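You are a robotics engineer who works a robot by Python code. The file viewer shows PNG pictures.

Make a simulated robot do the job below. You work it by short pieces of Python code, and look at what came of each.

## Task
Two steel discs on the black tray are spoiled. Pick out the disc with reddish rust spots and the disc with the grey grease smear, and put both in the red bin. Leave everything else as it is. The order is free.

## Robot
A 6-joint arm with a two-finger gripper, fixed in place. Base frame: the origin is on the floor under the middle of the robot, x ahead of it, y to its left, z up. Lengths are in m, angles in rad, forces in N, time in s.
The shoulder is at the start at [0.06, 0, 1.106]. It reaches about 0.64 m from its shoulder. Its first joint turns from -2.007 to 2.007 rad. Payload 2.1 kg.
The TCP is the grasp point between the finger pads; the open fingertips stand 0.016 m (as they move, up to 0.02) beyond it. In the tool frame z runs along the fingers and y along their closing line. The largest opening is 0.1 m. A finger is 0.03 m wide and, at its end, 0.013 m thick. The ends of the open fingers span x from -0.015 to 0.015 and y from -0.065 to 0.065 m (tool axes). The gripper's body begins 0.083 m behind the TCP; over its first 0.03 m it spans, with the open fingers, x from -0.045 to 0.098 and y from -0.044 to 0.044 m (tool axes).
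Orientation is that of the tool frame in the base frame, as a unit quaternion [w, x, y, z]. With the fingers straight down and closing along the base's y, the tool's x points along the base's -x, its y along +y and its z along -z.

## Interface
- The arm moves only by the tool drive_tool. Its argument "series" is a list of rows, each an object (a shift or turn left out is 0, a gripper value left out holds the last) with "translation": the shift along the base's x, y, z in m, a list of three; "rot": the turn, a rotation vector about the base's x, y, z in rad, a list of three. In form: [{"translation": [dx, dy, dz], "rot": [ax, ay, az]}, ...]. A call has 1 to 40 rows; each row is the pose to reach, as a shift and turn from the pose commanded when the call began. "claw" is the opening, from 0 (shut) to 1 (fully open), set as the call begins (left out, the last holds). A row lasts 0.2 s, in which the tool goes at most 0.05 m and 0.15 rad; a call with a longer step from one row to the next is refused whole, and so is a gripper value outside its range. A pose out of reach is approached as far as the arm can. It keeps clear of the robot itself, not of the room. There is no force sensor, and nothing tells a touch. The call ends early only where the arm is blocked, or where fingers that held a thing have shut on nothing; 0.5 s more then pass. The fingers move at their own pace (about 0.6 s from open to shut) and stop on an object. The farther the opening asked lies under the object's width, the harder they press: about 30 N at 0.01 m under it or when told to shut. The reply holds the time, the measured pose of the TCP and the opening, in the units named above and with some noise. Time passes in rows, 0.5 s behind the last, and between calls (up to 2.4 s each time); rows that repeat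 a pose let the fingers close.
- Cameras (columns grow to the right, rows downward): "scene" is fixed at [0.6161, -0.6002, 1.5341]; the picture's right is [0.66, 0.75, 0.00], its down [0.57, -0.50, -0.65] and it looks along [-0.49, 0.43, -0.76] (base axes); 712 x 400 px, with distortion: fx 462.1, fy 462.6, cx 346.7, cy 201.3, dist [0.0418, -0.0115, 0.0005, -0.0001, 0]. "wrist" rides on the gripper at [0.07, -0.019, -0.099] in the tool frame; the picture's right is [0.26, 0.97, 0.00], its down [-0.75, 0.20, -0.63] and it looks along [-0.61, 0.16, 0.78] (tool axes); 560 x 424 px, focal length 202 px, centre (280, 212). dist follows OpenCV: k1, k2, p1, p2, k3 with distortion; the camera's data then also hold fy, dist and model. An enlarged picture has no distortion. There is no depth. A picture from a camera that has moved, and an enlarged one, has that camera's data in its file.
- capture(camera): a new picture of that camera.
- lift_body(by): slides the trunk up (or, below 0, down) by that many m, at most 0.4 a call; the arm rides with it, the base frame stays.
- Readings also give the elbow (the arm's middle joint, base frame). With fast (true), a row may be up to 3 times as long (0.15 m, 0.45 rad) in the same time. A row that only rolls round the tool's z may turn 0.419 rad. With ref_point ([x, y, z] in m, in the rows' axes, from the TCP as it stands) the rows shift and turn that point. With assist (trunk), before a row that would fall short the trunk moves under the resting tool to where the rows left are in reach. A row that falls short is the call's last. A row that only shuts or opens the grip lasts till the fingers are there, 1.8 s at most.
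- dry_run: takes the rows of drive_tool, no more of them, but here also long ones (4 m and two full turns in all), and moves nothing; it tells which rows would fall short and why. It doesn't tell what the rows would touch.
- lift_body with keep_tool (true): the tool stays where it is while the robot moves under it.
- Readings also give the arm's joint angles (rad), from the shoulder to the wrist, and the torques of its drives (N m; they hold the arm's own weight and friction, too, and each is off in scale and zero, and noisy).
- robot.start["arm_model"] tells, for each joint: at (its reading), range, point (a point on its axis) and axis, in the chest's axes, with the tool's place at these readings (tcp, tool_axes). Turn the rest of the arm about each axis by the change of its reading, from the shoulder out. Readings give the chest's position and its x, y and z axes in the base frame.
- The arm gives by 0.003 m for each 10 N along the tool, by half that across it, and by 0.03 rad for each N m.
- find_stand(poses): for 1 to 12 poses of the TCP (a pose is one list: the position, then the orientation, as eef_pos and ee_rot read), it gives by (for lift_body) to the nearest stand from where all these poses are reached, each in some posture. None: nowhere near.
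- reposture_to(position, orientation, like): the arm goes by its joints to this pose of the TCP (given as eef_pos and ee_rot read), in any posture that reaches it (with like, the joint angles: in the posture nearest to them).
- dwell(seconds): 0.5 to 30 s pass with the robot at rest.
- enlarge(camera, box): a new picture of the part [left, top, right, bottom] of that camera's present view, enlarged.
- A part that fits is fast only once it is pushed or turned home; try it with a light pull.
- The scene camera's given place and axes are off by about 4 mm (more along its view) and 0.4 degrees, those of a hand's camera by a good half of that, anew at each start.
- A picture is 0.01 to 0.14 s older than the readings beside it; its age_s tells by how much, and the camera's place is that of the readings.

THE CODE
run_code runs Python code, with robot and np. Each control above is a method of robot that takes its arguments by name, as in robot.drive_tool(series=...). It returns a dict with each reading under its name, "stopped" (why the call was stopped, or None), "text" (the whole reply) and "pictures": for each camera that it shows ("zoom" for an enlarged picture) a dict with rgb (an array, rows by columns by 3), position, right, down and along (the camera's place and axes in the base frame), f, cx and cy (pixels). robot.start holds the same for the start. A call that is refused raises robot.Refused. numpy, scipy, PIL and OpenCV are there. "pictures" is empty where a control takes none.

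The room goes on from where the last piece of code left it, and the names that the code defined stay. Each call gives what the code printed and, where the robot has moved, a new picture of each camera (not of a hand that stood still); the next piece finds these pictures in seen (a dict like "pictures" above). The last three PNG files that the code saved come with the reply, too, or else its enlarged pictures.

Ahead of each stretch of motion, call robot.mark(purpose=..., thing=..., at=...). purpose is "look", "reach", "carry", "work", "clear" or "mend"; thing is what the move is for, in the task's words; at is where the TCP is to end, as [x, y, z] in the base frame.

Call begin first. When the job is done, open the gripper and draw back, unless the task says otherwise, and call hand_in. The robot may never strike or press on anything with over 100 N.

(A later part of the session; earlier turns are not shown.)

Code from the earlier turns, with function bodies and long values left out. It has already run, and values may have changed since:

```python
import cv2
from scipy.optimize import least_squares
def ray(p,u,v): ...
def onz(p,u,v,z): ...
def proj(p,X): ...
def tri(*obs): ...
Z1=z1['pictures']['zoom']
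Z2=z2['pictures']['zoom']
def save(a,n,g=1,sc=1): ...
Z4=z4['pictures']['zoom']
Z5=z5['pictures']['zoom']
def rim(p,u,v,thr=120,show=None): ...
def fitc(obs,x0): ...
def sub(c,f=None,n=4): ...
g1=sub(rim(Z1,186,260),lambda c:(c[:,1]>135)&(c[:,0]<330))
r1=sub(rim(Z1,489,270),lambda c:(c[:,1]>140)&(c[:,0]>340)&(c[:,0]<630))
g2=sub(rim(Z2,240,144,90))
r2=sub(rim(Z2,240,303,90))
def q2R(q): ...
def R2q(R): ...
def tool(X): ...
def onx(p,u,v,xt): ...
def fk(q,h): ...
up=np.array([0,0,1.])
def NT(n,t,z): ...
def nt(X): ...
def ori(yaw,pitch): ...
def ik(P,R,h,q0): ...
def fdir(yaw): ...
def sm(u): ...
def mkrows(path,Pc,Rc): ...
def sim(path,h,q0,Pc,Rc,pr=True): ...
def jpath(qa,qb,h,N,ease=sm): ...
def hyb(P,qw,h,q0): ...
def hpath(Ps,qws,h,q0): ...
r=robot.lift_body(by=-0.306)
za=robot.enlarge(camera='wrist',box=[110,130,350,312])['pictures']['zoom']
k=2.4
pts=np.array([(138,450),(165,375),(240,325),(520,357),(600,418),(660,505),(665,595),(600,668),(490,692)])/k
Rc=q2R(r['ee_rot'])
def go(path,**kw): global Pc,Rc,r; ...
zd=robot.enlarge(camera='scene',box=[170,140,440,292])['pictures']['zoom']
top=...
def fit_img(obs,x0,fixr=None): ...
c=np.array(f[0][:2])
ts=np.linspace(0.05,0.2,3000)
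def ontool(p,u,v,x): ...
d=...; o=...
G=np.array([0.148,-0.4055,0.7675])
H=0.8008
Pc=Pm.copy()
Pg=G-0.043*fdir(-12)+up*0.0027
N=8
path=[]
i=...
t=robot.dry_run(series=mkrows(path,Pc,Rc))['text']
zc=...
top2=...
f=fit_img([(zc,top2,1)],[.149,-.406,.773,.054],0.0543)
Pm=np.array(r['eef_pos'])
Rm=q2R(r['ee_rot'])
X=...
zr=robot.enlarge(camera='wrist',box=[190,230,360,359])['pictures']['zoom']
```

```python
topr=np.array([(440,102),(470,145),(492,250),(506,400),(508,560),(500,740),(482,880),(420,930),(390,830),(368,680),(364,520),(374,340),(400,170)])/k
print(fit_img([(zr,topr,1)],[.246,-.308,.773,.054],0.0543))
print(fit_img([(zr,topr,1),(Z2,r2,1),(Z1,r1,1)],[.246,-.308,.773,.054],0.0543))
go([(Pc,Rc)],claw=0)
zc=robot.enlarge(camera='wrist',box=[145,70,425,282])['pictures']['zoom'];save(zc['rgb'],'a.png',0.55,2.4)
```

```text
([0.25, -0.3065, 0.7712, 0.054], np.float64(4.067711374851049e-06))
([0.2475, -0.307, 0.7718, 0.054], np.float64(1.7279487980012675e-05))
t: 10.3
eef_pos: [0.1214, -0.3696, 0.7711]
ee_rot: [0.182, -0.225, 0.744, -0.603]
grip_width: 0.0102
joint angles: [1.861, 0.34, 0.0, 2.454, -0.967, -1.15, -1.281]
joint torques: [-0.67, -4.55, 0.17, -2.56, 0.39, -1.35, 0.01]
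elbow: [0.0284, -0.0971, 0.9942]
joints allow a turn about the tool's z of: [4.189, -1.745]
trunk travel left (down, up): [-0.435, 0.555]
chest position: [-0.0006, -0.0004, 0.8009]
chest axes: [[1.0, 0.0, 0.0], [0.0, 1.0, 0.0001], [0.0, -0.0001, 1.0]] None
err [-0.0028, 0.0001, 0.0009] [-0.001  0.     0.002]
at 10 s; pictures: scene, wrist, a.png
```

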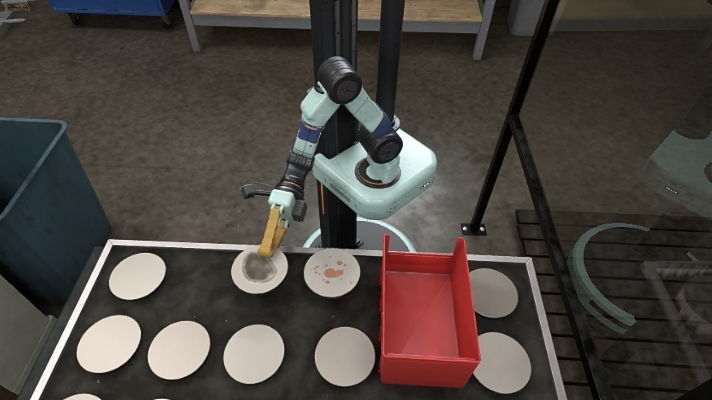

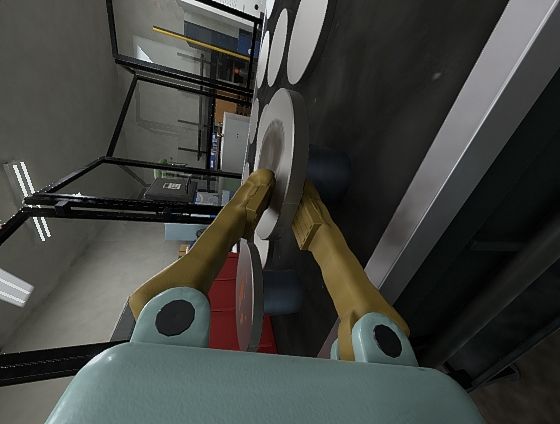

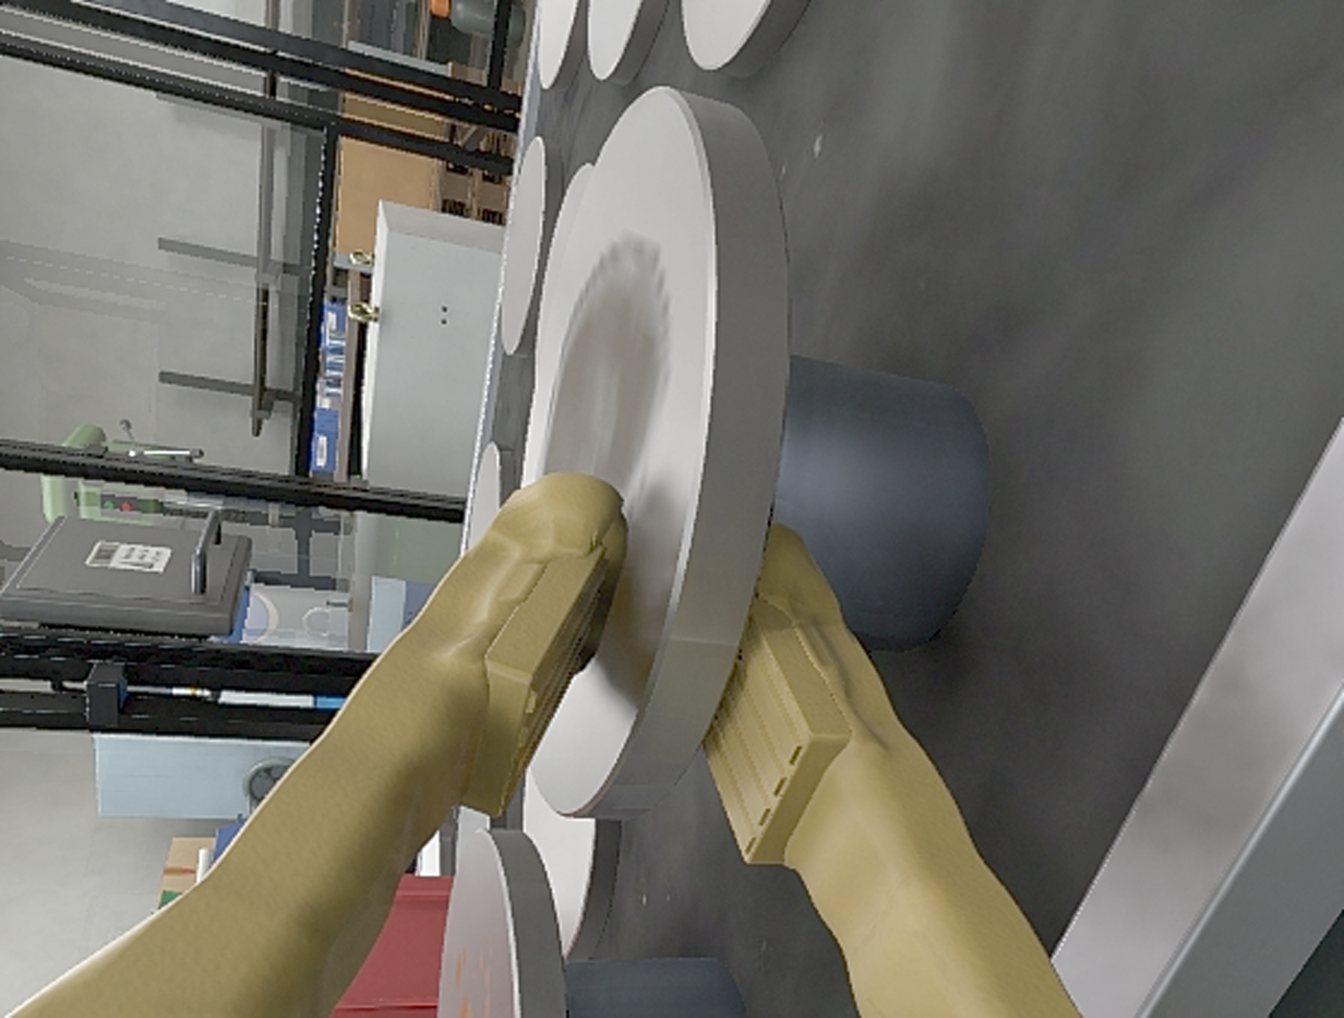

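```python
robot.mark(purpose='carry',thing='disc with the grey grease smear',at=[float(x) for x in NT(0.51,0.12,0.80)])
N=6
path=[(Pc+up*0.06*sm(i/N)+fdir(-12)*0.006*sm(i/N)**2,Rc) for i in range(1,N+1)]
sim(path,H,r['joint angles'],Pc,Rc)
go(path)
zc=robot.enlarge(camera='wrist',box=[145,70,425,282])['pictures']['zoom'];save(zc['rgb'],'a.png',0.55,2.4)
```

```text
[ 0.348 -0.177  0.775] [ 1.85   0.325  2.453 -0.961 -1.137 -1.268] marg 0.10 dq 0.01 step 0.004 0.000 
[ 0.348 -0.177  0.786] [ 1.849  0.274  2.444 -0.984 -1.103 -1.213] marg 0.11 dq 0.05 step 0.011 0.000 
[ 0.349 -0.177  0.8  ] [ 1.845  0.212  2.426 -1.016 -1.058 -1.138] marg 0.11 dq 0.08 step 0.014 0.000 
[ 0.351 -0.177  0.815] [ 1.838  0.157  2.4   -1.05  -1.013 -1.058] marg 0.12 dq 0.08 step 0.015 0.000 
[ 0.353 -0.178  0.826] [ 1.831  0.119  2.375 -1.079 -0.979 -0.995] marg 0.12 dq 0.06 step 0.011 0.000 
[ 0.354 -0.178  0.83 ] [ 1.828  0.105  2.363 -1.091 -0.966 -0.97 ] marg 0.13 dq 0.03 step 0.005 0.000 
t: 12.0
eef_pos: [0.1257, -0.376, 0.8322]
ee_rot: [0.181, -0.225, 0.747, -0.598]
grip_width: 0.0102
joint angles: [1.838, 0.094, 0.0, 2.347, -1.127, -0.951, -0.932]
joint torques: [-0.15, -6.35, 0.05, -5.21, 1.49, -2.37, 0.01]
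elbow: [0.0492, -0.0483, 1.0136]
joints allow a turn about the tool's z of: [3.84, -1.92]
trunk travel left (down, up): [-0.435, 0.555]
chest position: [0.0002, -0.0001, 0.8008]
chest axes: [[1.0, 0.0, -0.0003], [0.0, 1.0, 0.001], [0.0003, -0.001, 1.0]] None
err [-0.0019, -0.0013, 0.002] [0.01  0.005 0.001]
at 12 s; pictures: scene, wrist, a.png
```

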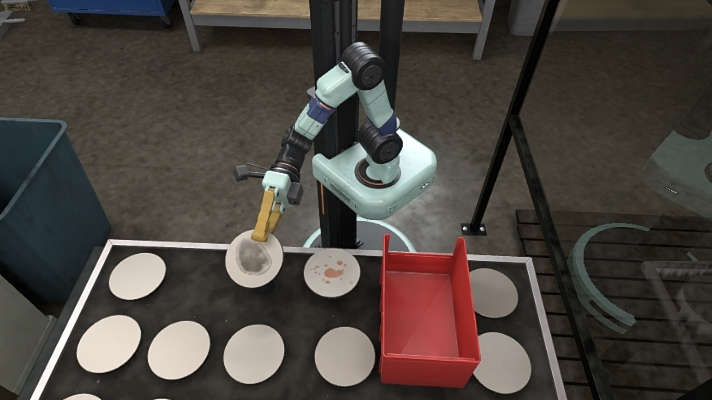

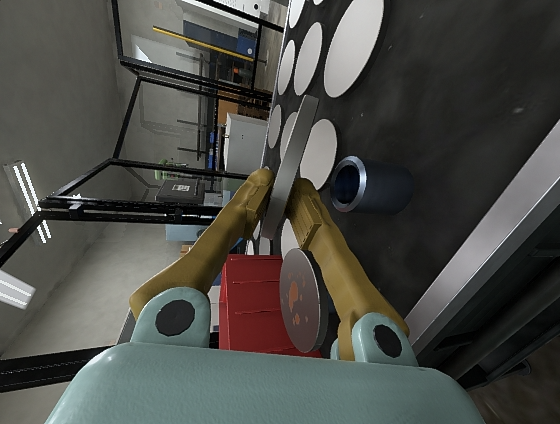

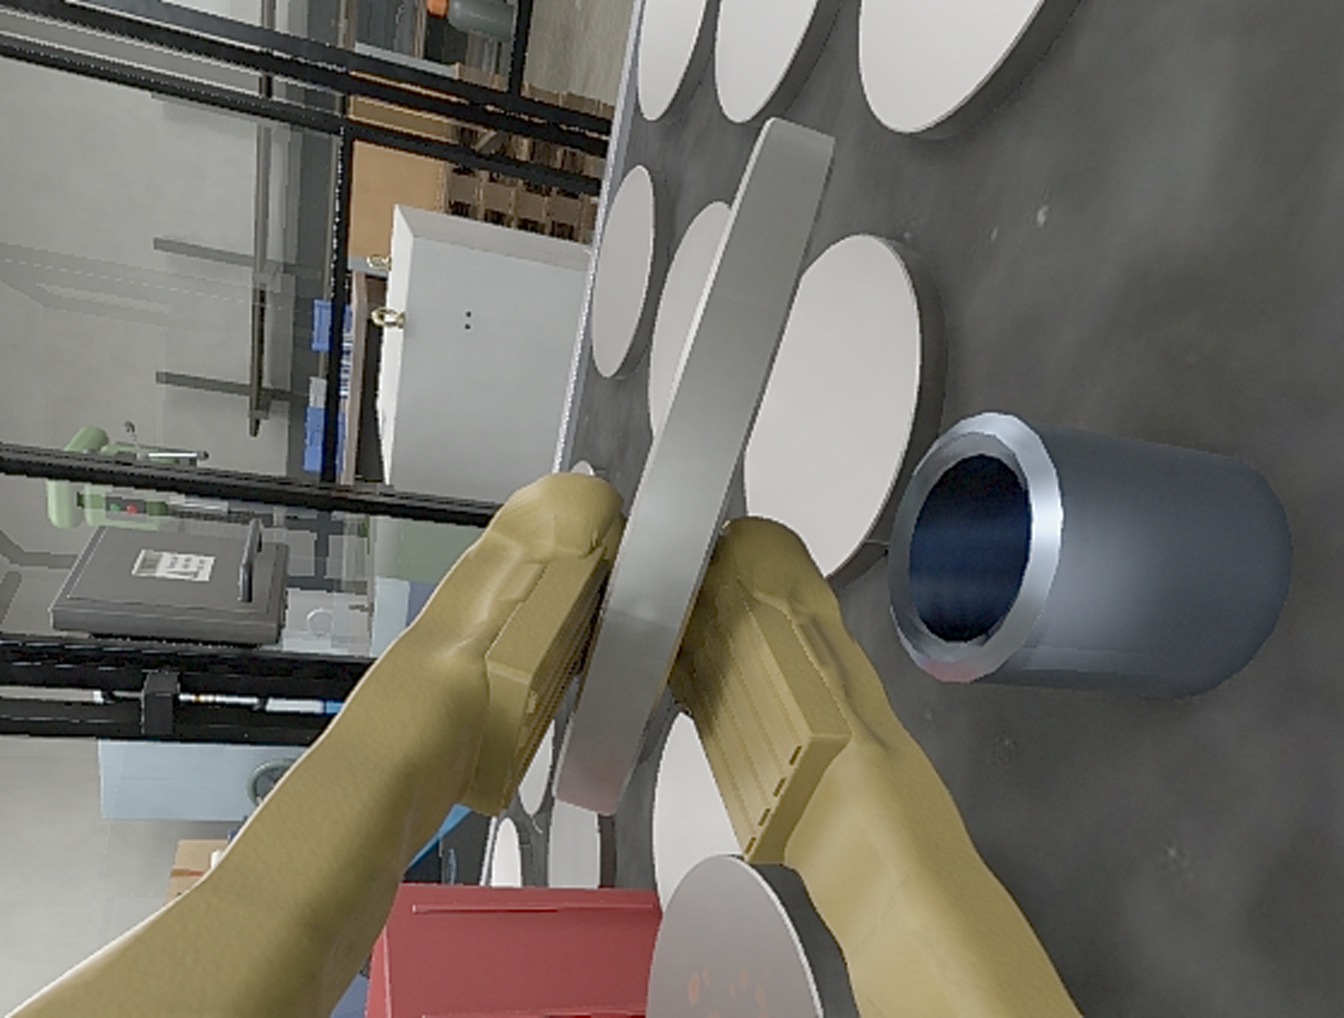

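```python
Pm=np.array(r['eef_pos']);Rm=q2R(r['ee_rot'])
def disc_in_tool(p,e1,e2):
    o,d1=ray(p,*e1);_,d2=ray(p,*e2)
    half=np.arccos(d1@d2)/2;m=(d1+d2)/np.linalg.norm(d1+d2)
    c=o+m*0.0543/np.sin(half);n=np.cross(d1,d2);n/=np.linalg.norm(n)
    return Rm.inv().apply(c-Pm).round(4).tolist(),Rm.inv().apply(n)
print(disc_in_tool(zc,(803/k,126/k),(584/k,808/k)))
print(disc_in_tool(zc,(772/k,118/k),(555/k,800/k)))
zd=robot.enlarge(camera='scene',box=[190,200,370,301])['pictures']['zoom'];save(zd['rgb'],'b.png',0.7,2)
# bin: near side wall's rear top corner
print('rear right top',nt(tri((zc,399/k,884/k),(Z4,219,303),(Z5,182,237))[0]))
for z in (0.835,0.838,0.842):
    print(z,'scene',[nt(onz(Z4,*uv,z)) for uv in((219,303),(436,315),(401,39),(222,32))])
    print(z,'wrist',[nt(onz(Z5,*uv,z)) for uv in((182,237),(267,316),(459,246),(394,146))])
for z in (0.782,0.787): print('front wall',[nt(onz(Z4,*uv,z)) for uv in((232,71),(375,77))])
for z in (0.718,0.722): print('floor',[nt(onz(Z4,*uv,z)) for uv in((224,115),(369,121),(386,302))], nt(onz(Z5,276,231,z)))
print('post now',nt(onz(zc,1292/k,560/k,0.7145)),np.linalg.norm(onz(zc,1292/k,560/k,0.7145)[:2]-[.146,-.4047]))
print('scene bias', nt(onz(Z1,489,200,0.772)),nt(onz(Z2,292,303,0.772)),nt([0.248,-0.3065,0.772]))
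```

```text
([-0.0006, 0.0081, 0.0448], array([-0.003, -0.985,  0.175]))
([-0.0009, 0.0031, 0.0457], array([ 0.014, -0.989,  0.149]))
rear right top [0.576 0.048 0.835]
0.835 scene [array([0.576, 0.044, 0.835]), array([0.576, 0.194, 0.835]), array([0.342, 0.196, 0.835]), array([0.342, 0.047, 0.835])]
0.835 wrist [array([0.582, 0.053, 0.835]), array([0.584, 0.203, 0.835]), array([0.351, 0.205, 0.835]), array([0.347, 0.056, 0.835])]
0.838 scene [array([0.577, 0.044, 0.838]), array([0.578, 0.193, 0.838]), array([0.344, 0.195, 0.838]), array([0.344, 0.046, 0.838])]
0.838 wrist [array([0.579, 0.05 , 0.838]), array([0.581, 0.2  , 0.838]), array([0.35 , 0.201, 0.838]), array([0.346, 0.053, 0.838])]
0.842 scene [array([0.579, 0.044, 0.842]), array([0.579, 0.192, 0.842]), array([0.347, 0.194, 0.842]), array([0.347, 0.046, 0.842])]
0.842 wrist [array([0.575, 0.047, 0.842]), array([0.578, 0.195, 0.842]), array([0.349, 0.197, 0.842]), array([0.344, 0.05 , 0.842])]
front wall [array([0.345, 0.059, 0.782]), array([0.345, 0.183, 0.782])]
front wall [array([0.348, 0.058, 0.787]), array([0.348, 0.182, 0.787])]
floor [array([0.35 , 0.056, 0.718]), array([0.35 , 0.188, 0.718]), array([0.52 , 0.186, 0.718])] [0.577 0.193 0.718]
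floor [array([0.353, 0.055, 0.722]), array([0.352, 0.188, 0.722]), array([0.522, 0.185, 0.722])] [0.574 0.19  0.722]
post now [ 0.367 -0.198  0.715] 0.024001413428970428
scene bias [ 0.392 -0.049  0.772] [ 0.391 -0.047  0.772] [ 0.392 -0.045  0.772]
at 12 s; pictures: b.png
```

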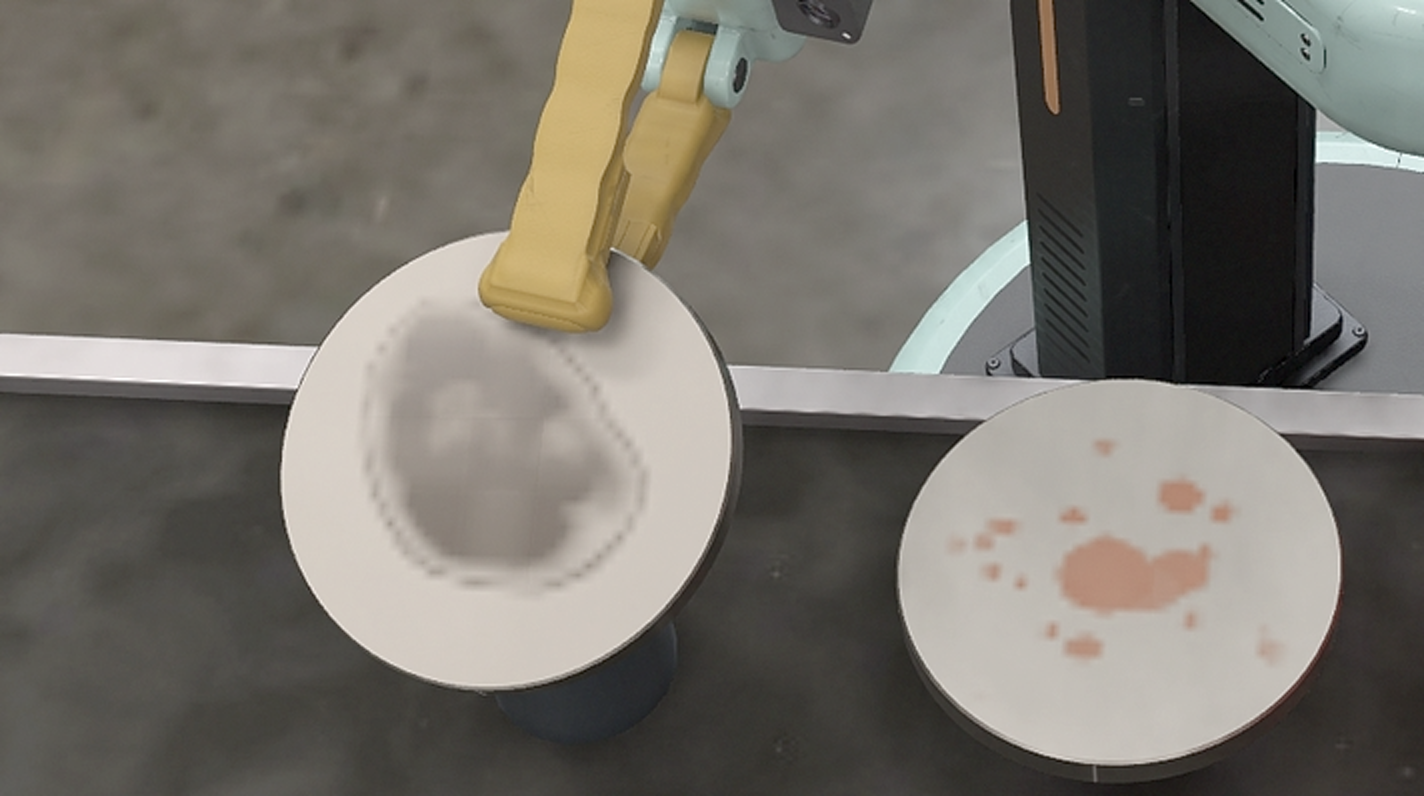

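```python
from scipy.interpolate import PchipInterpolator,CubicSpline
def hyb2(P,q5,q6,h,q0):
    def mk(v): return np.array([v[0],v[1],0,v[2],q5,q6,v[3]])
    def res(v):
        p,R,_=fk(mk(v),h);return np.r_[p-P,0.2*R.apply([1,0,0])[2]]
    return mk(least_squares(res,np.array(q0)[[0,1,3,6]]).x)
th=np.linspace(0,2*np.pi,48,endpoint=False)
def discpts(c=(0,0.007,0.044),tilt=10):
    a=np.radians(tilt);e=np.array([0,np.sin(a),np.cos(a)]);n=np.array([0,np.cos(a),-np.sin(a)])
    return np.vstack([np.array(c)+sg*0.0045*n+rr*(np.outer(np.cos(th),[1,0,0])+np.outer(np.sin(th),e)) for sg in(1,-1) for rr in(0.0543,0.04,0.02)])
def grid(a,b,n=6): return np.array(np.meshgrid(*[np.linspace(x,y,n) for x,y in zip(a,b)])).reshape(3,-1).T
def handpts(w):
    F=[[x,sg*(0.05+(w/2+0.015-0.05)*u),-0.075+0.093*u] for x in(-.015,0,.015) for sg in(1,-1) for u in np.linspace(0,1,12)]
    return np.vstack([F,grid((-.045,-.044,-.16),(.04,.044,-.083)),grid((.04,-.045,-.13),(.098,0.003,-.086)),grid((-.04,-.04,-.26),(.04,.04,-.16))])
boxes={'R':((.344,.047,.7),(.579,.057,.84)),'L':((.344,.189,.7),(.579,.198,.84)),'B':((.562,.047,.81),(.579,.198,.84)),'B2':((.571,.047,.7),(.579,.198,.84)),'F':((.342,.047,.7),(.357,.198,.785)),'floor':((.344,.047,.7),(.579,.198,.719)),'rim':((.303,-.6,.6),(.322,.37,.727)),'tray':((.303,-.6,.6),(.9,.37,.715))}
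cyl={'rust':(np.array([.248,-.3065]),.0543,.763,.772),'postG':(np.array([.147,-.405]),.024,.71,.763),'postR':(np.array([.248,-.3065]),.024,.71,.763)}
def clear(P,R,pts):
    X=P+R.apply(pts);Y=nt(X);out={}
    for n_,(a,b) in boxes.items(): out[n_]=np.linalg.norm(np.maximum(0,np.maximum(np.array(a)-Y,Y-np.array(b))),axis=1).min()
    for n_,(c,rr,z0,z1) in cyl.items(): out[n_]=np.hypot(np.maximum(0,np.linalg.norm(X[:,:2]-c,axis=1)-rr),np.maximum(0,np.maximum(z0-X[:,2],X[:,2]-z1))).min()
    m=min(out,key=out.get);return '%s %.3f'%(m,out[m])
def yp(R):
    z=nt(R.apply([0,0,1]));return 'yaw %.0f pitch %.0f roll %.0f'%(np.degrees(np.arctan2(z[1],z[0])),-np.degrees(np.arcsin(z[2])),np.degrees(np.arcsin(R.apply([1,0,0])[2])))
def bez(C,u):
    C=[np.array(c,float) for c in C]
    while len(C)>1: C=[a+(b-a)*u for a,b in zip(C,C[1:])]
    return C[0]
def curve(way,N,ease):
    way=np.array(way);d=np.r_[0,np.cumsum(np.linalg.norm(np.diff(way,axis=0),axis=1))];f=PchipInterpolator(d/d[-1],way)
    us=[ease(i/N) for i in range(1,N+1)];return [f(u) for u in us],us,d/d[-1]
def carry(way,Rend,N,q0,iturn):
    Q,us,d=curve(way,N,lambda u:0.25*u+0.75*sm(u))
    qa=ik(Pc,Rc,H,q0)[0];qb=ik(NT(*way[iturn]),Rend,H,[0.5,0.3,0,1.0,-0.2,1.1,-1.3])[0]
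    path=[];q=qa
    for X,u in zip(Q,us):
        if u<d[iturn]:
            w=u/d[iturn];q=hyb2(NT(*X),qa[4]+(qb[4]-qa[4])*w,qa[5]+(qb[5]-qa[5])*w,H,q);path.append((NT(*X),fk(q,H)[1]))
        else: path.append((NT(*X),Rend))
    return path
Pc=Pc+np.array([-0.0015,-0.0005,0.001])
Rb=ori(0,40)
way=[nt(Pc),(0.372,-0.135,0.878),(0.41,-0.04,0.922),(0.452,0.07,0.935),(0.474,0.121,0.912),(0.482,0.123,0.86),(0.485,0.123,0.808)]
path=carry(way,Rb,22,r['joint angles'],4)
sim(path,H,r['joint angles'],Pc,Rc)
for P,R in path: print(yp(R),'| disc',clear(P,R,discpts()),'| hand',clear(P,R,handpts(0.01)))
print(robot.dry_run(series=mkrows(path,Pc,Rc))['text'])
```

```text
[ 0.355 -0.175  0.837] [ 1.807  0.066  2.366 -1.085 -0.93  -0.941] marg 0.15 dq 0.04 step 0.008 0.011 
[ 0.358 -0.168  0.846] [ 1.764  0.01   2.377 -1.06  -0.873 -0.913] marg 0.19 dq 0.06 step 0.012 0.014 
[ 0.362 -0.159  0.857] [ 1.704 -0.055  2.386 -1.027 -0.8   -0.883] marg 0.18 dq 0.07 step 0.015 0.015 
[ 0.367 -0.147  0.869] [ 1.628 -0.123  2.39  -0.988 -0.71  -0.856] marg 0.18 dq 0.09 step 0.018 0.012 
[ 0.373 -0.132  0.88 ] [ 1.535 -0.186  2.385 -0.942 -0.607 -0.838] marg 0.13 dq 0.10 step 0.020 0.006 
[ 0.381 -0.114  0.892] [ 1.427 -0.24   2.368 -0.891 -0.492 -0.829] marg 0.07 dq 0.11 step 0.023 0.004 
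[ 0.389 -0.093  0.903] [ 1.305 -0.281  2.335 -0.835 -0.368 -0.833] marg 0.03 dq 0.12 step 0.025 0.014 
[ 0.399 -0.069  0.914] [ 1.176 -0.303  2.284 -0.776 -0.235 -0.849] marg 0.01 dq 0.13 step 0.027 0.026 
[ 0.408 -0.044  0.921] [ 1.046 -0.303  2.214 -0.715 -0.097 -0.876] marg 0.01 dq 0.14 step 0.028 0.040 
[ 0.418 -0.019  0.926] [ 0.92  -0.279  2.124 -0.651  0.045 -0.911] marg 0.04 dq 0.14 step 0.028 0.053 
[0.428 0.009 0.93 ] [ 0.804 -0.234  2.011 -0.587  0.189 -0.952] marg 0.08 dq 0.14 step 0.029 0.062 
[0.439 0.036 0.933] [ 0.701 -0.168  1.876 -0.523  0.334 -0.997] marg 0.15 dq 0.14 step 0.029 0.068 
[0.449 0.062 0.935] [ 0.617 -0.083  1.719 -0.46   0.476 -1.046] marg 0.23 dq 0.16 step 0.028 0.072 
[0.459 0.089 0.932] [ 0.546  0.023  1.547 -0.398  0.614 -1.096] marg 0.34 dq 0.17 step 0.029 0.081 
[0.47  0.115 0.92 ] [ 0.492  0.149  1.37  -0.339  0.746 -1.141] marg 0.46 dq 0.18 step 0.030 0.093 
[0.476 0.122 0.905] [ 0.484  0.217  1.31  -0.316  0.789 -1.153] marg 0.53 dq 0.07 step 0.018 0.053 
[0.48  0.123 0.882] [ 0.484  0.221  1.42  -0.358  0.68  -1.097] marg 0.54 dq 0.11 step 0.024 0.000 
[0.482 0.123 0.859] [ 0.486  0.23   1.519 -0.412  0.581 -1.031] marg 0.54 dq 0.10 step 0.023 0.000 
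[0.484 0.123 0.841] [ 0.487  0.242  1.589 -0.468  0.506 -0.965] marg 0.56 dq 0.08 step 0.018 0.000 
[0.484 0.123 0.827] [ 0.488  0.256  1.642 -0.529  0.446 -0.897] marg 0.57 dq 0.07 step 0.015 0.000 
[0.485 0.123 0.815] [ 0.488  0.269  1.681 -0.589  0.403 -0.832] marg 0.58 dq 0.06 step 0.011 0.000 
[0.485 0.123 0.808] [ 0.489  0.278  1.705 -0.635  0.375 -0.782] marg 0.59 dq 0.05 step 0.007 0.000 
yaw -13 pitch 12 roll -0 | disc postG 0.043 | hand postG 0.050
yaw -13 pitch 12 roll -0 | disc postG 0.051 | hand postG 0.059
yaw -14 pitch 12 roll -0 | disc postG 0.062 | hand postG 0.070
yaw -15 pitch 12 roll -0 | disc postG 0.074 | hand rust 0.079
yaw -15 pitch 12 roll -0 | disc rust 0.082 | hand rust 0.084
yaw -15 pitch 12 roll -0 | disc rust 0.091 | hand rust 0.091
yaw -14 pitch 13 roll -0 | disc rust 0.101 | hand R 0.089
yaw -13 pitch 14 roll -0 | disc R 0.089 | hand R 0.076
yaw -12 pitch 15 roll -0 | disc R 0.073 | hand R 0.069
yaw -10 pitch 18 roll 0 | disc R 0.058 | hand R 0.070
yaw -8 pitch 21 roll 0 | disc R 0.045 | hand R 0.070
yaw -6 pitch 24 roll 0 | disc R 0.036 | hand R 0.068
yaw -4 pitch 28 roll 0 | disc R 0.031 | hand R 0.069
yaw -2 pitch 32 roll 0 | disc R 0.027 | hand R 0.068
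yaw -0 pitch 37 roll 0 | disc B 0.024 | hand R 0.069
yaw 0 pitch 40 roll -0 | disc B 0.018 | hand R 0.063
yaw 0 pitch 40 roll -0 | disc R 0.012 | hand R 0.053
yaw 0 pitch 40 roll -0 | disc L 0.012 | hand L 0.044
yaw 0 pitch 40 roll -0 | disc L 0.012 | hand L 0.030
yaw 0 pitch 40 roll -0 | disc L 0.012 | hand L 0.022
yaw 0 pitch 40 roll -0 | disc L 0.012 | hand L 0.021
yaw 0 pitch 40 roll -0 | disc floor 0.011 | hand R 0.021
every row is in reach
at 12 s; pictures: scene, wrist
```

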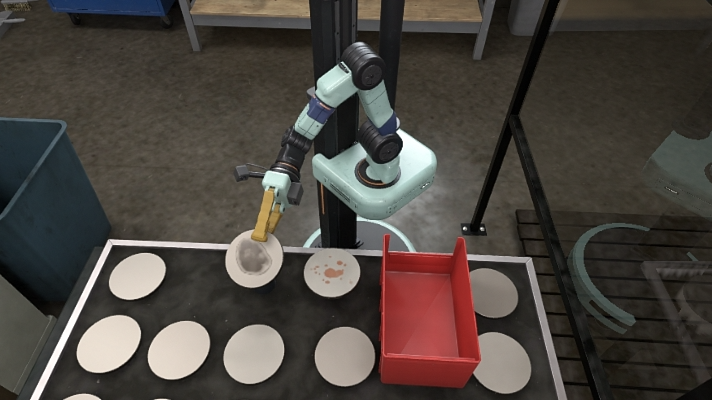

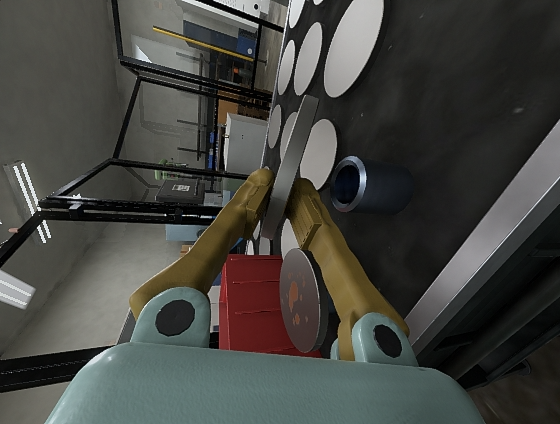

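```python
way=[nt(Pc),(0.385,-0.135,0.872),(0.43,-0.04,0.918),(0.46,0.07,0.936),(0.474,0.122,0.914),(0.481,0.123,0.86),(0.485,0.123,0.808)]
path=carry(way,Rb,25,r['joint angles'],4)
sim(path,H,r['joint angles'],Pc,Rc)
print([clear(P,R,discpts()) for P,R in path])
t=robot.dry_run(series=mkrows(path,Pc,Rc))['text'];print(t)
if 'every row' in t:
    robot.mark(purpose='carry',thing='disc with the grey grease smear',at=[float(x) for x in NT(0.485,0.123,0.797)])
    go(path)
    zc=robot.enlarge(camera='wrist',box=[145,70,425,282])['pictures']['zoom'];save(zc['rgb'],'a.png',0.55,2.4)
    zd=robot.enlarge(camera='scene',box=[290,200,590,400])['pictures']['zoom'];save(zd['rgb'],'b.png',0.7,2)
```

```text
[ 0.356 -0.176  0.835] [ 1.807  0.079  2.359 -1.088 -0.935 -0.945] marg 0.15 dq 0.04 step 0.006 0.006 
[ 0.361 -0.17   0.841] [ 1.767  0.043  2.361 -1.067 -0.888 -0.923] marg 0.19 dq 0.05 step 0.009 0.008 
[ 0.366 -0.163  0.849] [ 1.713  0.     2.36  -1.04  -0.827 -0.899] marg 0.21 dq 0.06 step 0.012 0.009 
[ 0.373 -0.153  0.858] [ 1.647 -0.045  2.355 -1.007 -0.753 -0.875] marg 0.21 dq 0.07 step 0.015 0.008 
[ 0.381 -0.141  0.867] [ 1.569 -0.09   2.345 -0.969 -0.667 -0.855] marg 0.22 dq 0.09 step 0.017 0.006 
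[ 0.389 -0.128  0.877] [ 1.481 -0.131  2.328 -0.927 -0.572 -0.842] marg 0.18 dq 0.10 step 0.019 0.006 
[ 0.398 -0.112  0.887] [ 1.384 -0.166  2.301 -0.881 -0.467 -0.836] marg 0.15 dq 0.10 step 0.021 0.006 
[ 0.407 -0.094  0.897] [ 1.279 -0.191  2.263 -0.832 -0.356 -0.838] marg 0.12 dq 0.11 step 0.023 0.012 
[ 0.417 -0.074  0.906] [ 1.17  -0.206  2.212 -0.78  -0.238 -0.85 ] marg 0.11 dq 0.12 step 0.024 0.019 
[ 0.425 -0.053  0.914] [ 1.062 -0.208  2.149 -0.726 -0.116 -0.871] marg 0.11 dq 0.12 step 0.024 0.027 
[ 0.433 -0.031  0.92 ] [ 0.957 -0.197  2.075 -0.67   0.01  -0.899] marg 0.12 dq 0.13 step 0.024 0.037 
[ 0.44  -0.007  0.926] [ 0.855 -0.175  1.987 -0.614  0.138 -0.933] marg 0.14 dq 0.13 step 0.025 0.045 
[0.447 0.018 0.931] [ 0.76  -0.139  1.884 -0.557  0.267 -0.971] marg 0.17 dq 0.13 step 0.026 0.052 
[0.453 0.043 0.934] [ 0.675 -0.089  1.765 -0.5    0.394 -1.013] marg 0.23 dq 0.13 step 0.026 0.058 
[0.459 0.066 0.936] [ 0.605 -0.024  1.633 -0.445  0.52  -1.058] marg 0.29 dq 0.13 step 0.025 0.063 
[0.465 0.092 0.932] [ 0.539  0.061  1.491 -0.391  0.643 -1.102] marg 0.38 dq 0.14 step 0.027 0.076 
[0.471 0.116 0.922] [ 0.489  0.16   1.347 -0.338  0.76  -1.143] marg 0.47 dq 0.14 step 0.027 0.085 
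[0.475 0.122 0.909] [ 0.481  0.219  1.288 -0.313  0.809 -1.158] marg 0.53 dq 0.06 step 0.015 0.052 
[0.478 0.123 0.889] [ 0.482  0.217  1.391 -0.346  0.713 -1.112] marg 0.53 dq 0.10 step 0.020 0.000 
[0.48  0.123 0.867] [ 0.484  0.221  1.49  -0.392  0.616 -1.054] marg 0.54 dq 0.10 step 0.021 0.000 
[0.482 0.123 0.85 ] [ 0.485  0.231  1.56  -0.44   0.542 -0.997] marg 0.55 dq 0.07 step 0.017 0.000 
[0.483 0.123 0.836] [ 0.487  0.244  1.614 -0.492  0.482 -0.938] marg 0.56 dq 0.06 step 0.015 0.000 
[0.484 0.123 0.824] [ 0.488  0.257  1.656 -0.546  0.434 -0.879] marg 0.57 dq 0.06 step 0.012 0.000 
[0.485 0.123 0.814] [ 0.488  0.269  1.686 -0.596  0.398 -0.824] marg 0.58 dq 0.05 step 0.009 0.000 
[0.485 0.123 0.808] [ 0.489  0.278  1.705 -0.635  0.375 -0.782] marg 0.59 dq 0.04 step 0.006 0.000 
['postG 0.041', 'postG 0.048', 'postG 0.056', 'postG 0.066', 'rust 0.073', 'rust 0.081', 'rust 0.089', 'rust 0.099', 'R 0.088', 'R 0.074', 'R 0.060', 'R 0.049', 'R 0.040', 'R 0.034', 'R 0.031', 'R 0.028', 'B 0.024', 'B 0.019', 'R 0.013', 'R 0.012', 'L 0.012', 'L 0.012', 'L 0.012', 'L 0.012', 'floor 0.011']
every row is in reach
t: 17.6
eef_pos: [0.4327, -0.2504, 0.8079]
ee_rot: [0.163, -0.353, 0.836, -0.388]
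grip_width: 0.0102
joint angles: [0.483, 0.272, 0.0, 1.703, -0.62, 0.384, -0.798]
joint torques: [-0.43, -9.62, 0.04, -6.27, -0.63, -1.55, -0.01]
elbow: [0.14, -0.0426, 1.0029]
joints allow a turn about the tool's z of: [3.84, -2.269]
trunk travel left (down, up): [-0.435, 0.555]
chest position: [0.0011, 0.0, 0.8007]
chest axes: [[1.0, 0.0, -0.0011], [0.0, 1.0, 0.0006], [0.0011, -0.0006, 1.0]] None
err [0.0004, 0.0016, -0.0001] [0.002 0.004 0.004]
at 18 s; pictures: scene, wrist, a.png, b.png
```

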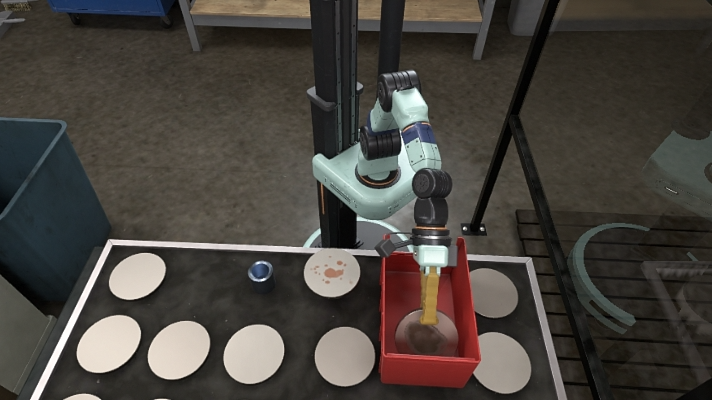

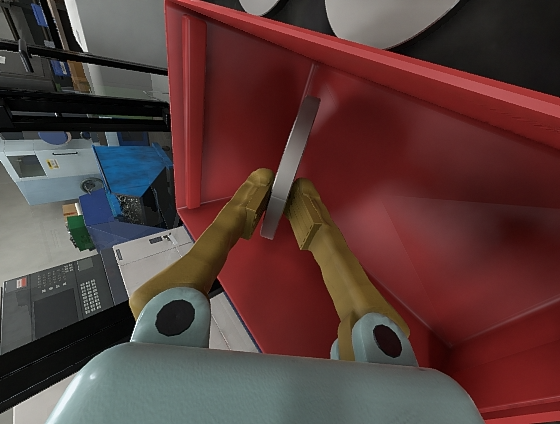

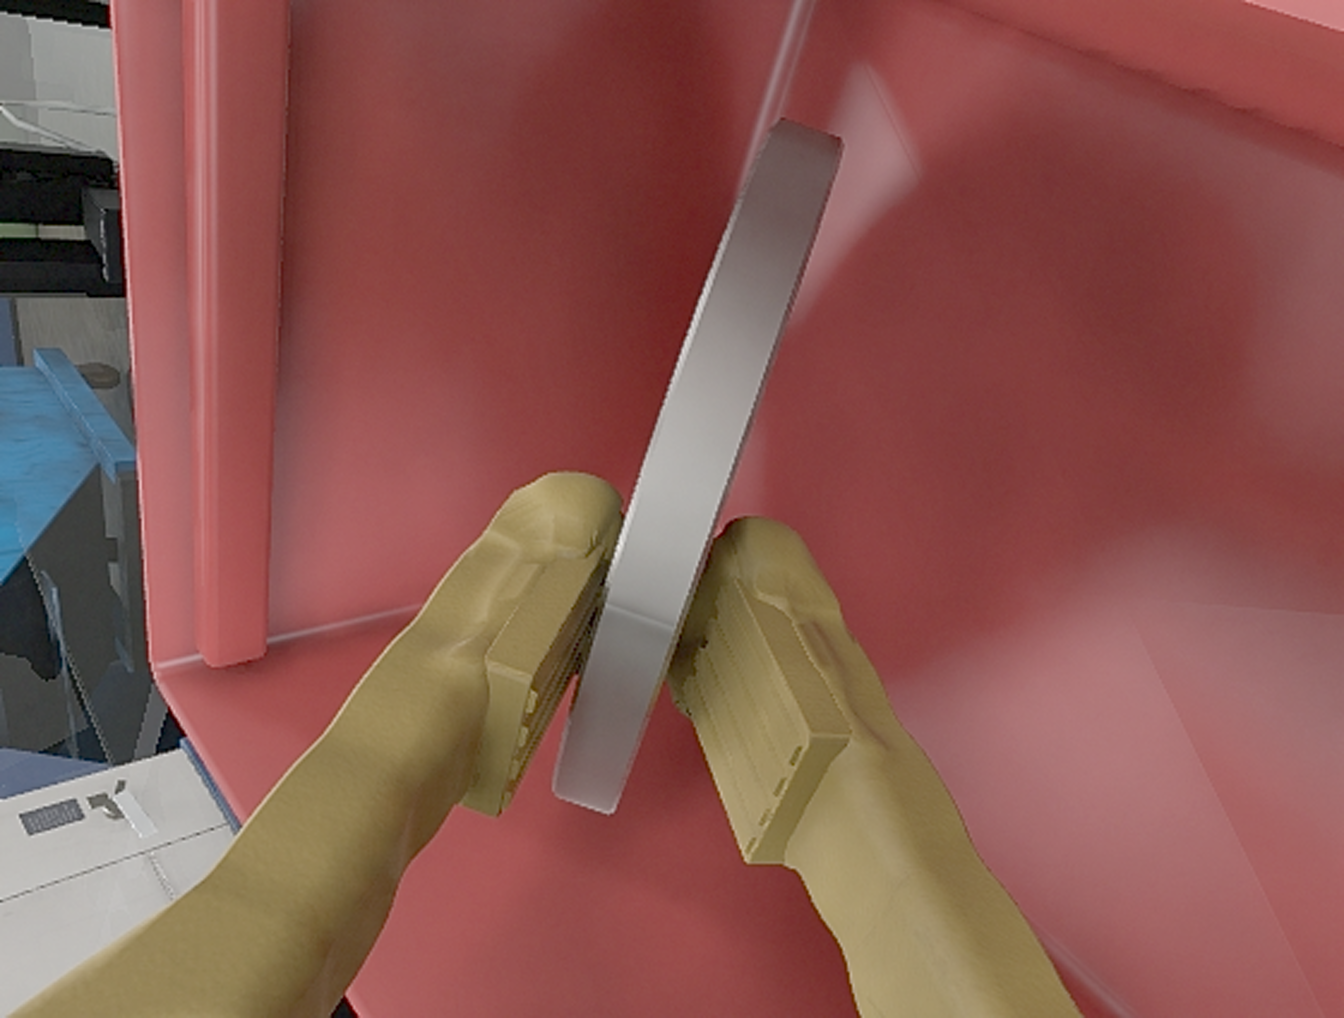

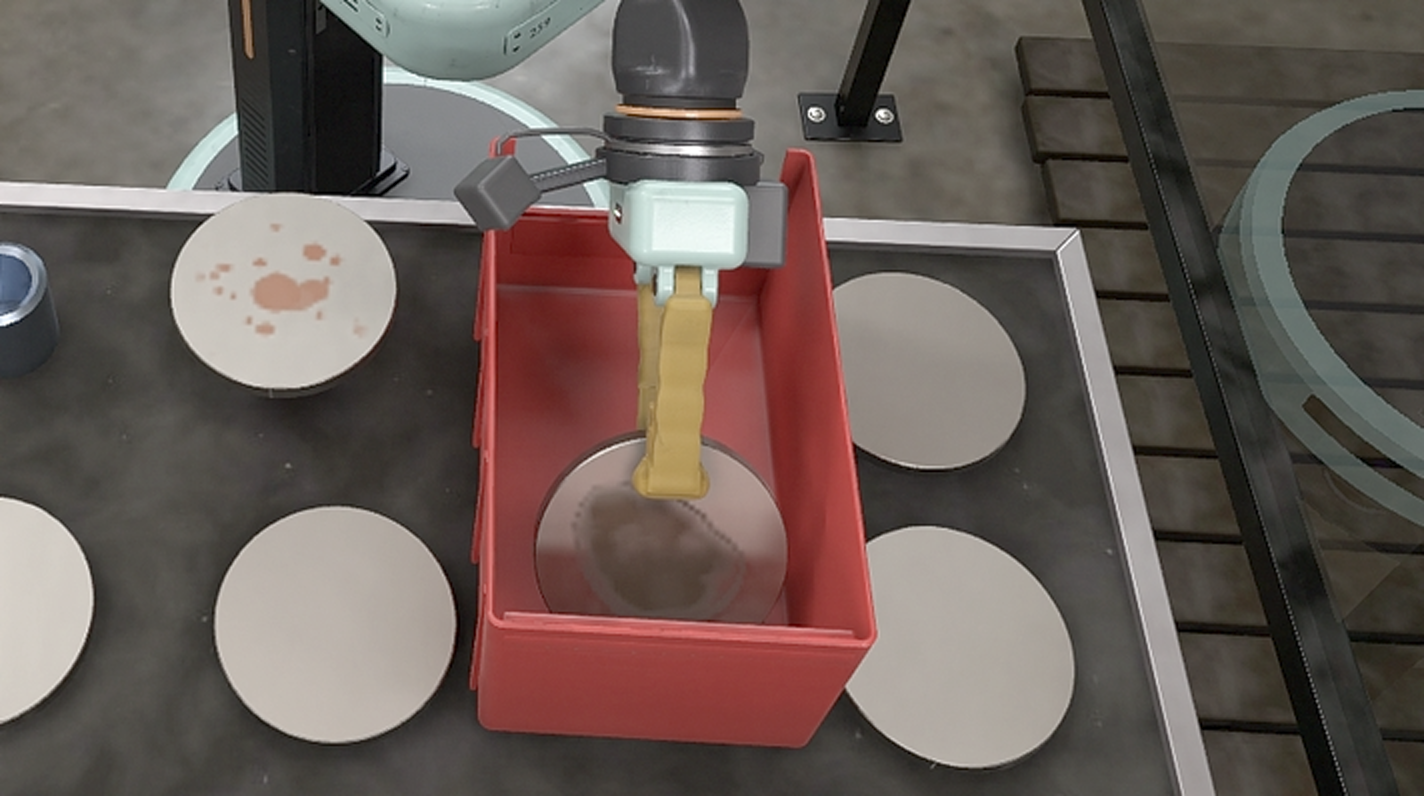

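```python
W3=seen['wrist']
print('floor corner',nt(tri((W3,450,349),(Z4,369,121),(Z5,425,169))[0]),'rear left top',nt(tri((zc,153/k,672/k),(Z4,434,313))[0]))
go([(NT(0.485,0.123,0.801),Rb),(NT(0.485,0.123,0.796),Rb)])
robot.mark(purpose='clear',thing='disc with the grey grease smear',at=[float(x) for x in NT(0.447,0.123,0.794)])
N=10;path=[]
for i in range(1,N+1):
    u=sm(np.clip((i-3)/(N-3),0,1))*0.95+0.05*i/N
    path.append((NT(0.485-0.038*u,0.123,0.796-0.002*u),Rb))
print([clear(P,R,handpts(0.1)) for P,R in path])
go(path,claw=1.0)
zd=robot.enlarge(camera='scene',box=[290,200,590,400])['pictures']['zoom'];save(zd['rgb'],'b.png',0.7,2)
```

```text
floor corner [0.362 0.18  0.737] rear left top [0.576 0.193 0.838]
t: 18.4
eef_pos: [0.4319, -0.2515, 0.7966]
ee_rot: [0.166, -0.353, 0.834, -0.391]
grip_width: 0.0102
joint angles: [0.489, 0.286, 0.0, 1.751, -0.724, 0.326, -0.689]
joint torques: [-0.56, -8.35, 0.09, -5.06, -0.61, -0.93, 0.06]
elbow: [0.1397, -0.0417, 1.0015]
joints allow a turn about the tool's z of: [3.665, -2.269]
trunk travel left (down, up): [-0.435, 0.555]
chest position: [0.0007, 0.0003, 0.8008]
chest axes: [[1.0, 0.0, -0.0005], [0.0, 1.0, 0.0002], [0.0005, -0.0002, 1.0]] None
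err [-0.0004, 0.0005, 0.0006] [-0.003 -0.004  0.007]
['R 0.009', 'R 0.009', 'R 0.009', 'R 0.009', 'R 0.009', 'R 0.008', 'R 0.008', 'R 0.007', 'R 0.007', 'R 0.007']
t: 21.5
eef_pos: [0.4068, -0.2244, 0.7931]
ee_rot: [0.164, -0.349, 0.835, -0.392]
grip_width: 0.1
joint angles: [0.442, 0.138, 0.0, 1.97, -0.96, 0.314, -0.412]
joint torques: [-0.85, -4.61, 0.06, -3.6, -0.26, -0.19, 0.03]
elbow: [0.1154, -0.0281, 1.0121]
joints allow a turn about the tool's z of: [3.491, -2.618]
trunk travel left (down, up): [-0.435, 0.555]
chest position: [-0.0004, 0.0003, 0.8002]
chest axes: [[1.0, 0.0, 0.0001], [0.0, 1.0, -0.0001], [-0.0001, 0.0001, 1.0]] None
err [0.0016, 0.001, -0.0009] [-0.004 -0.004 -0.003]
at 21 s; pictures: scene, wrist, b.png
```

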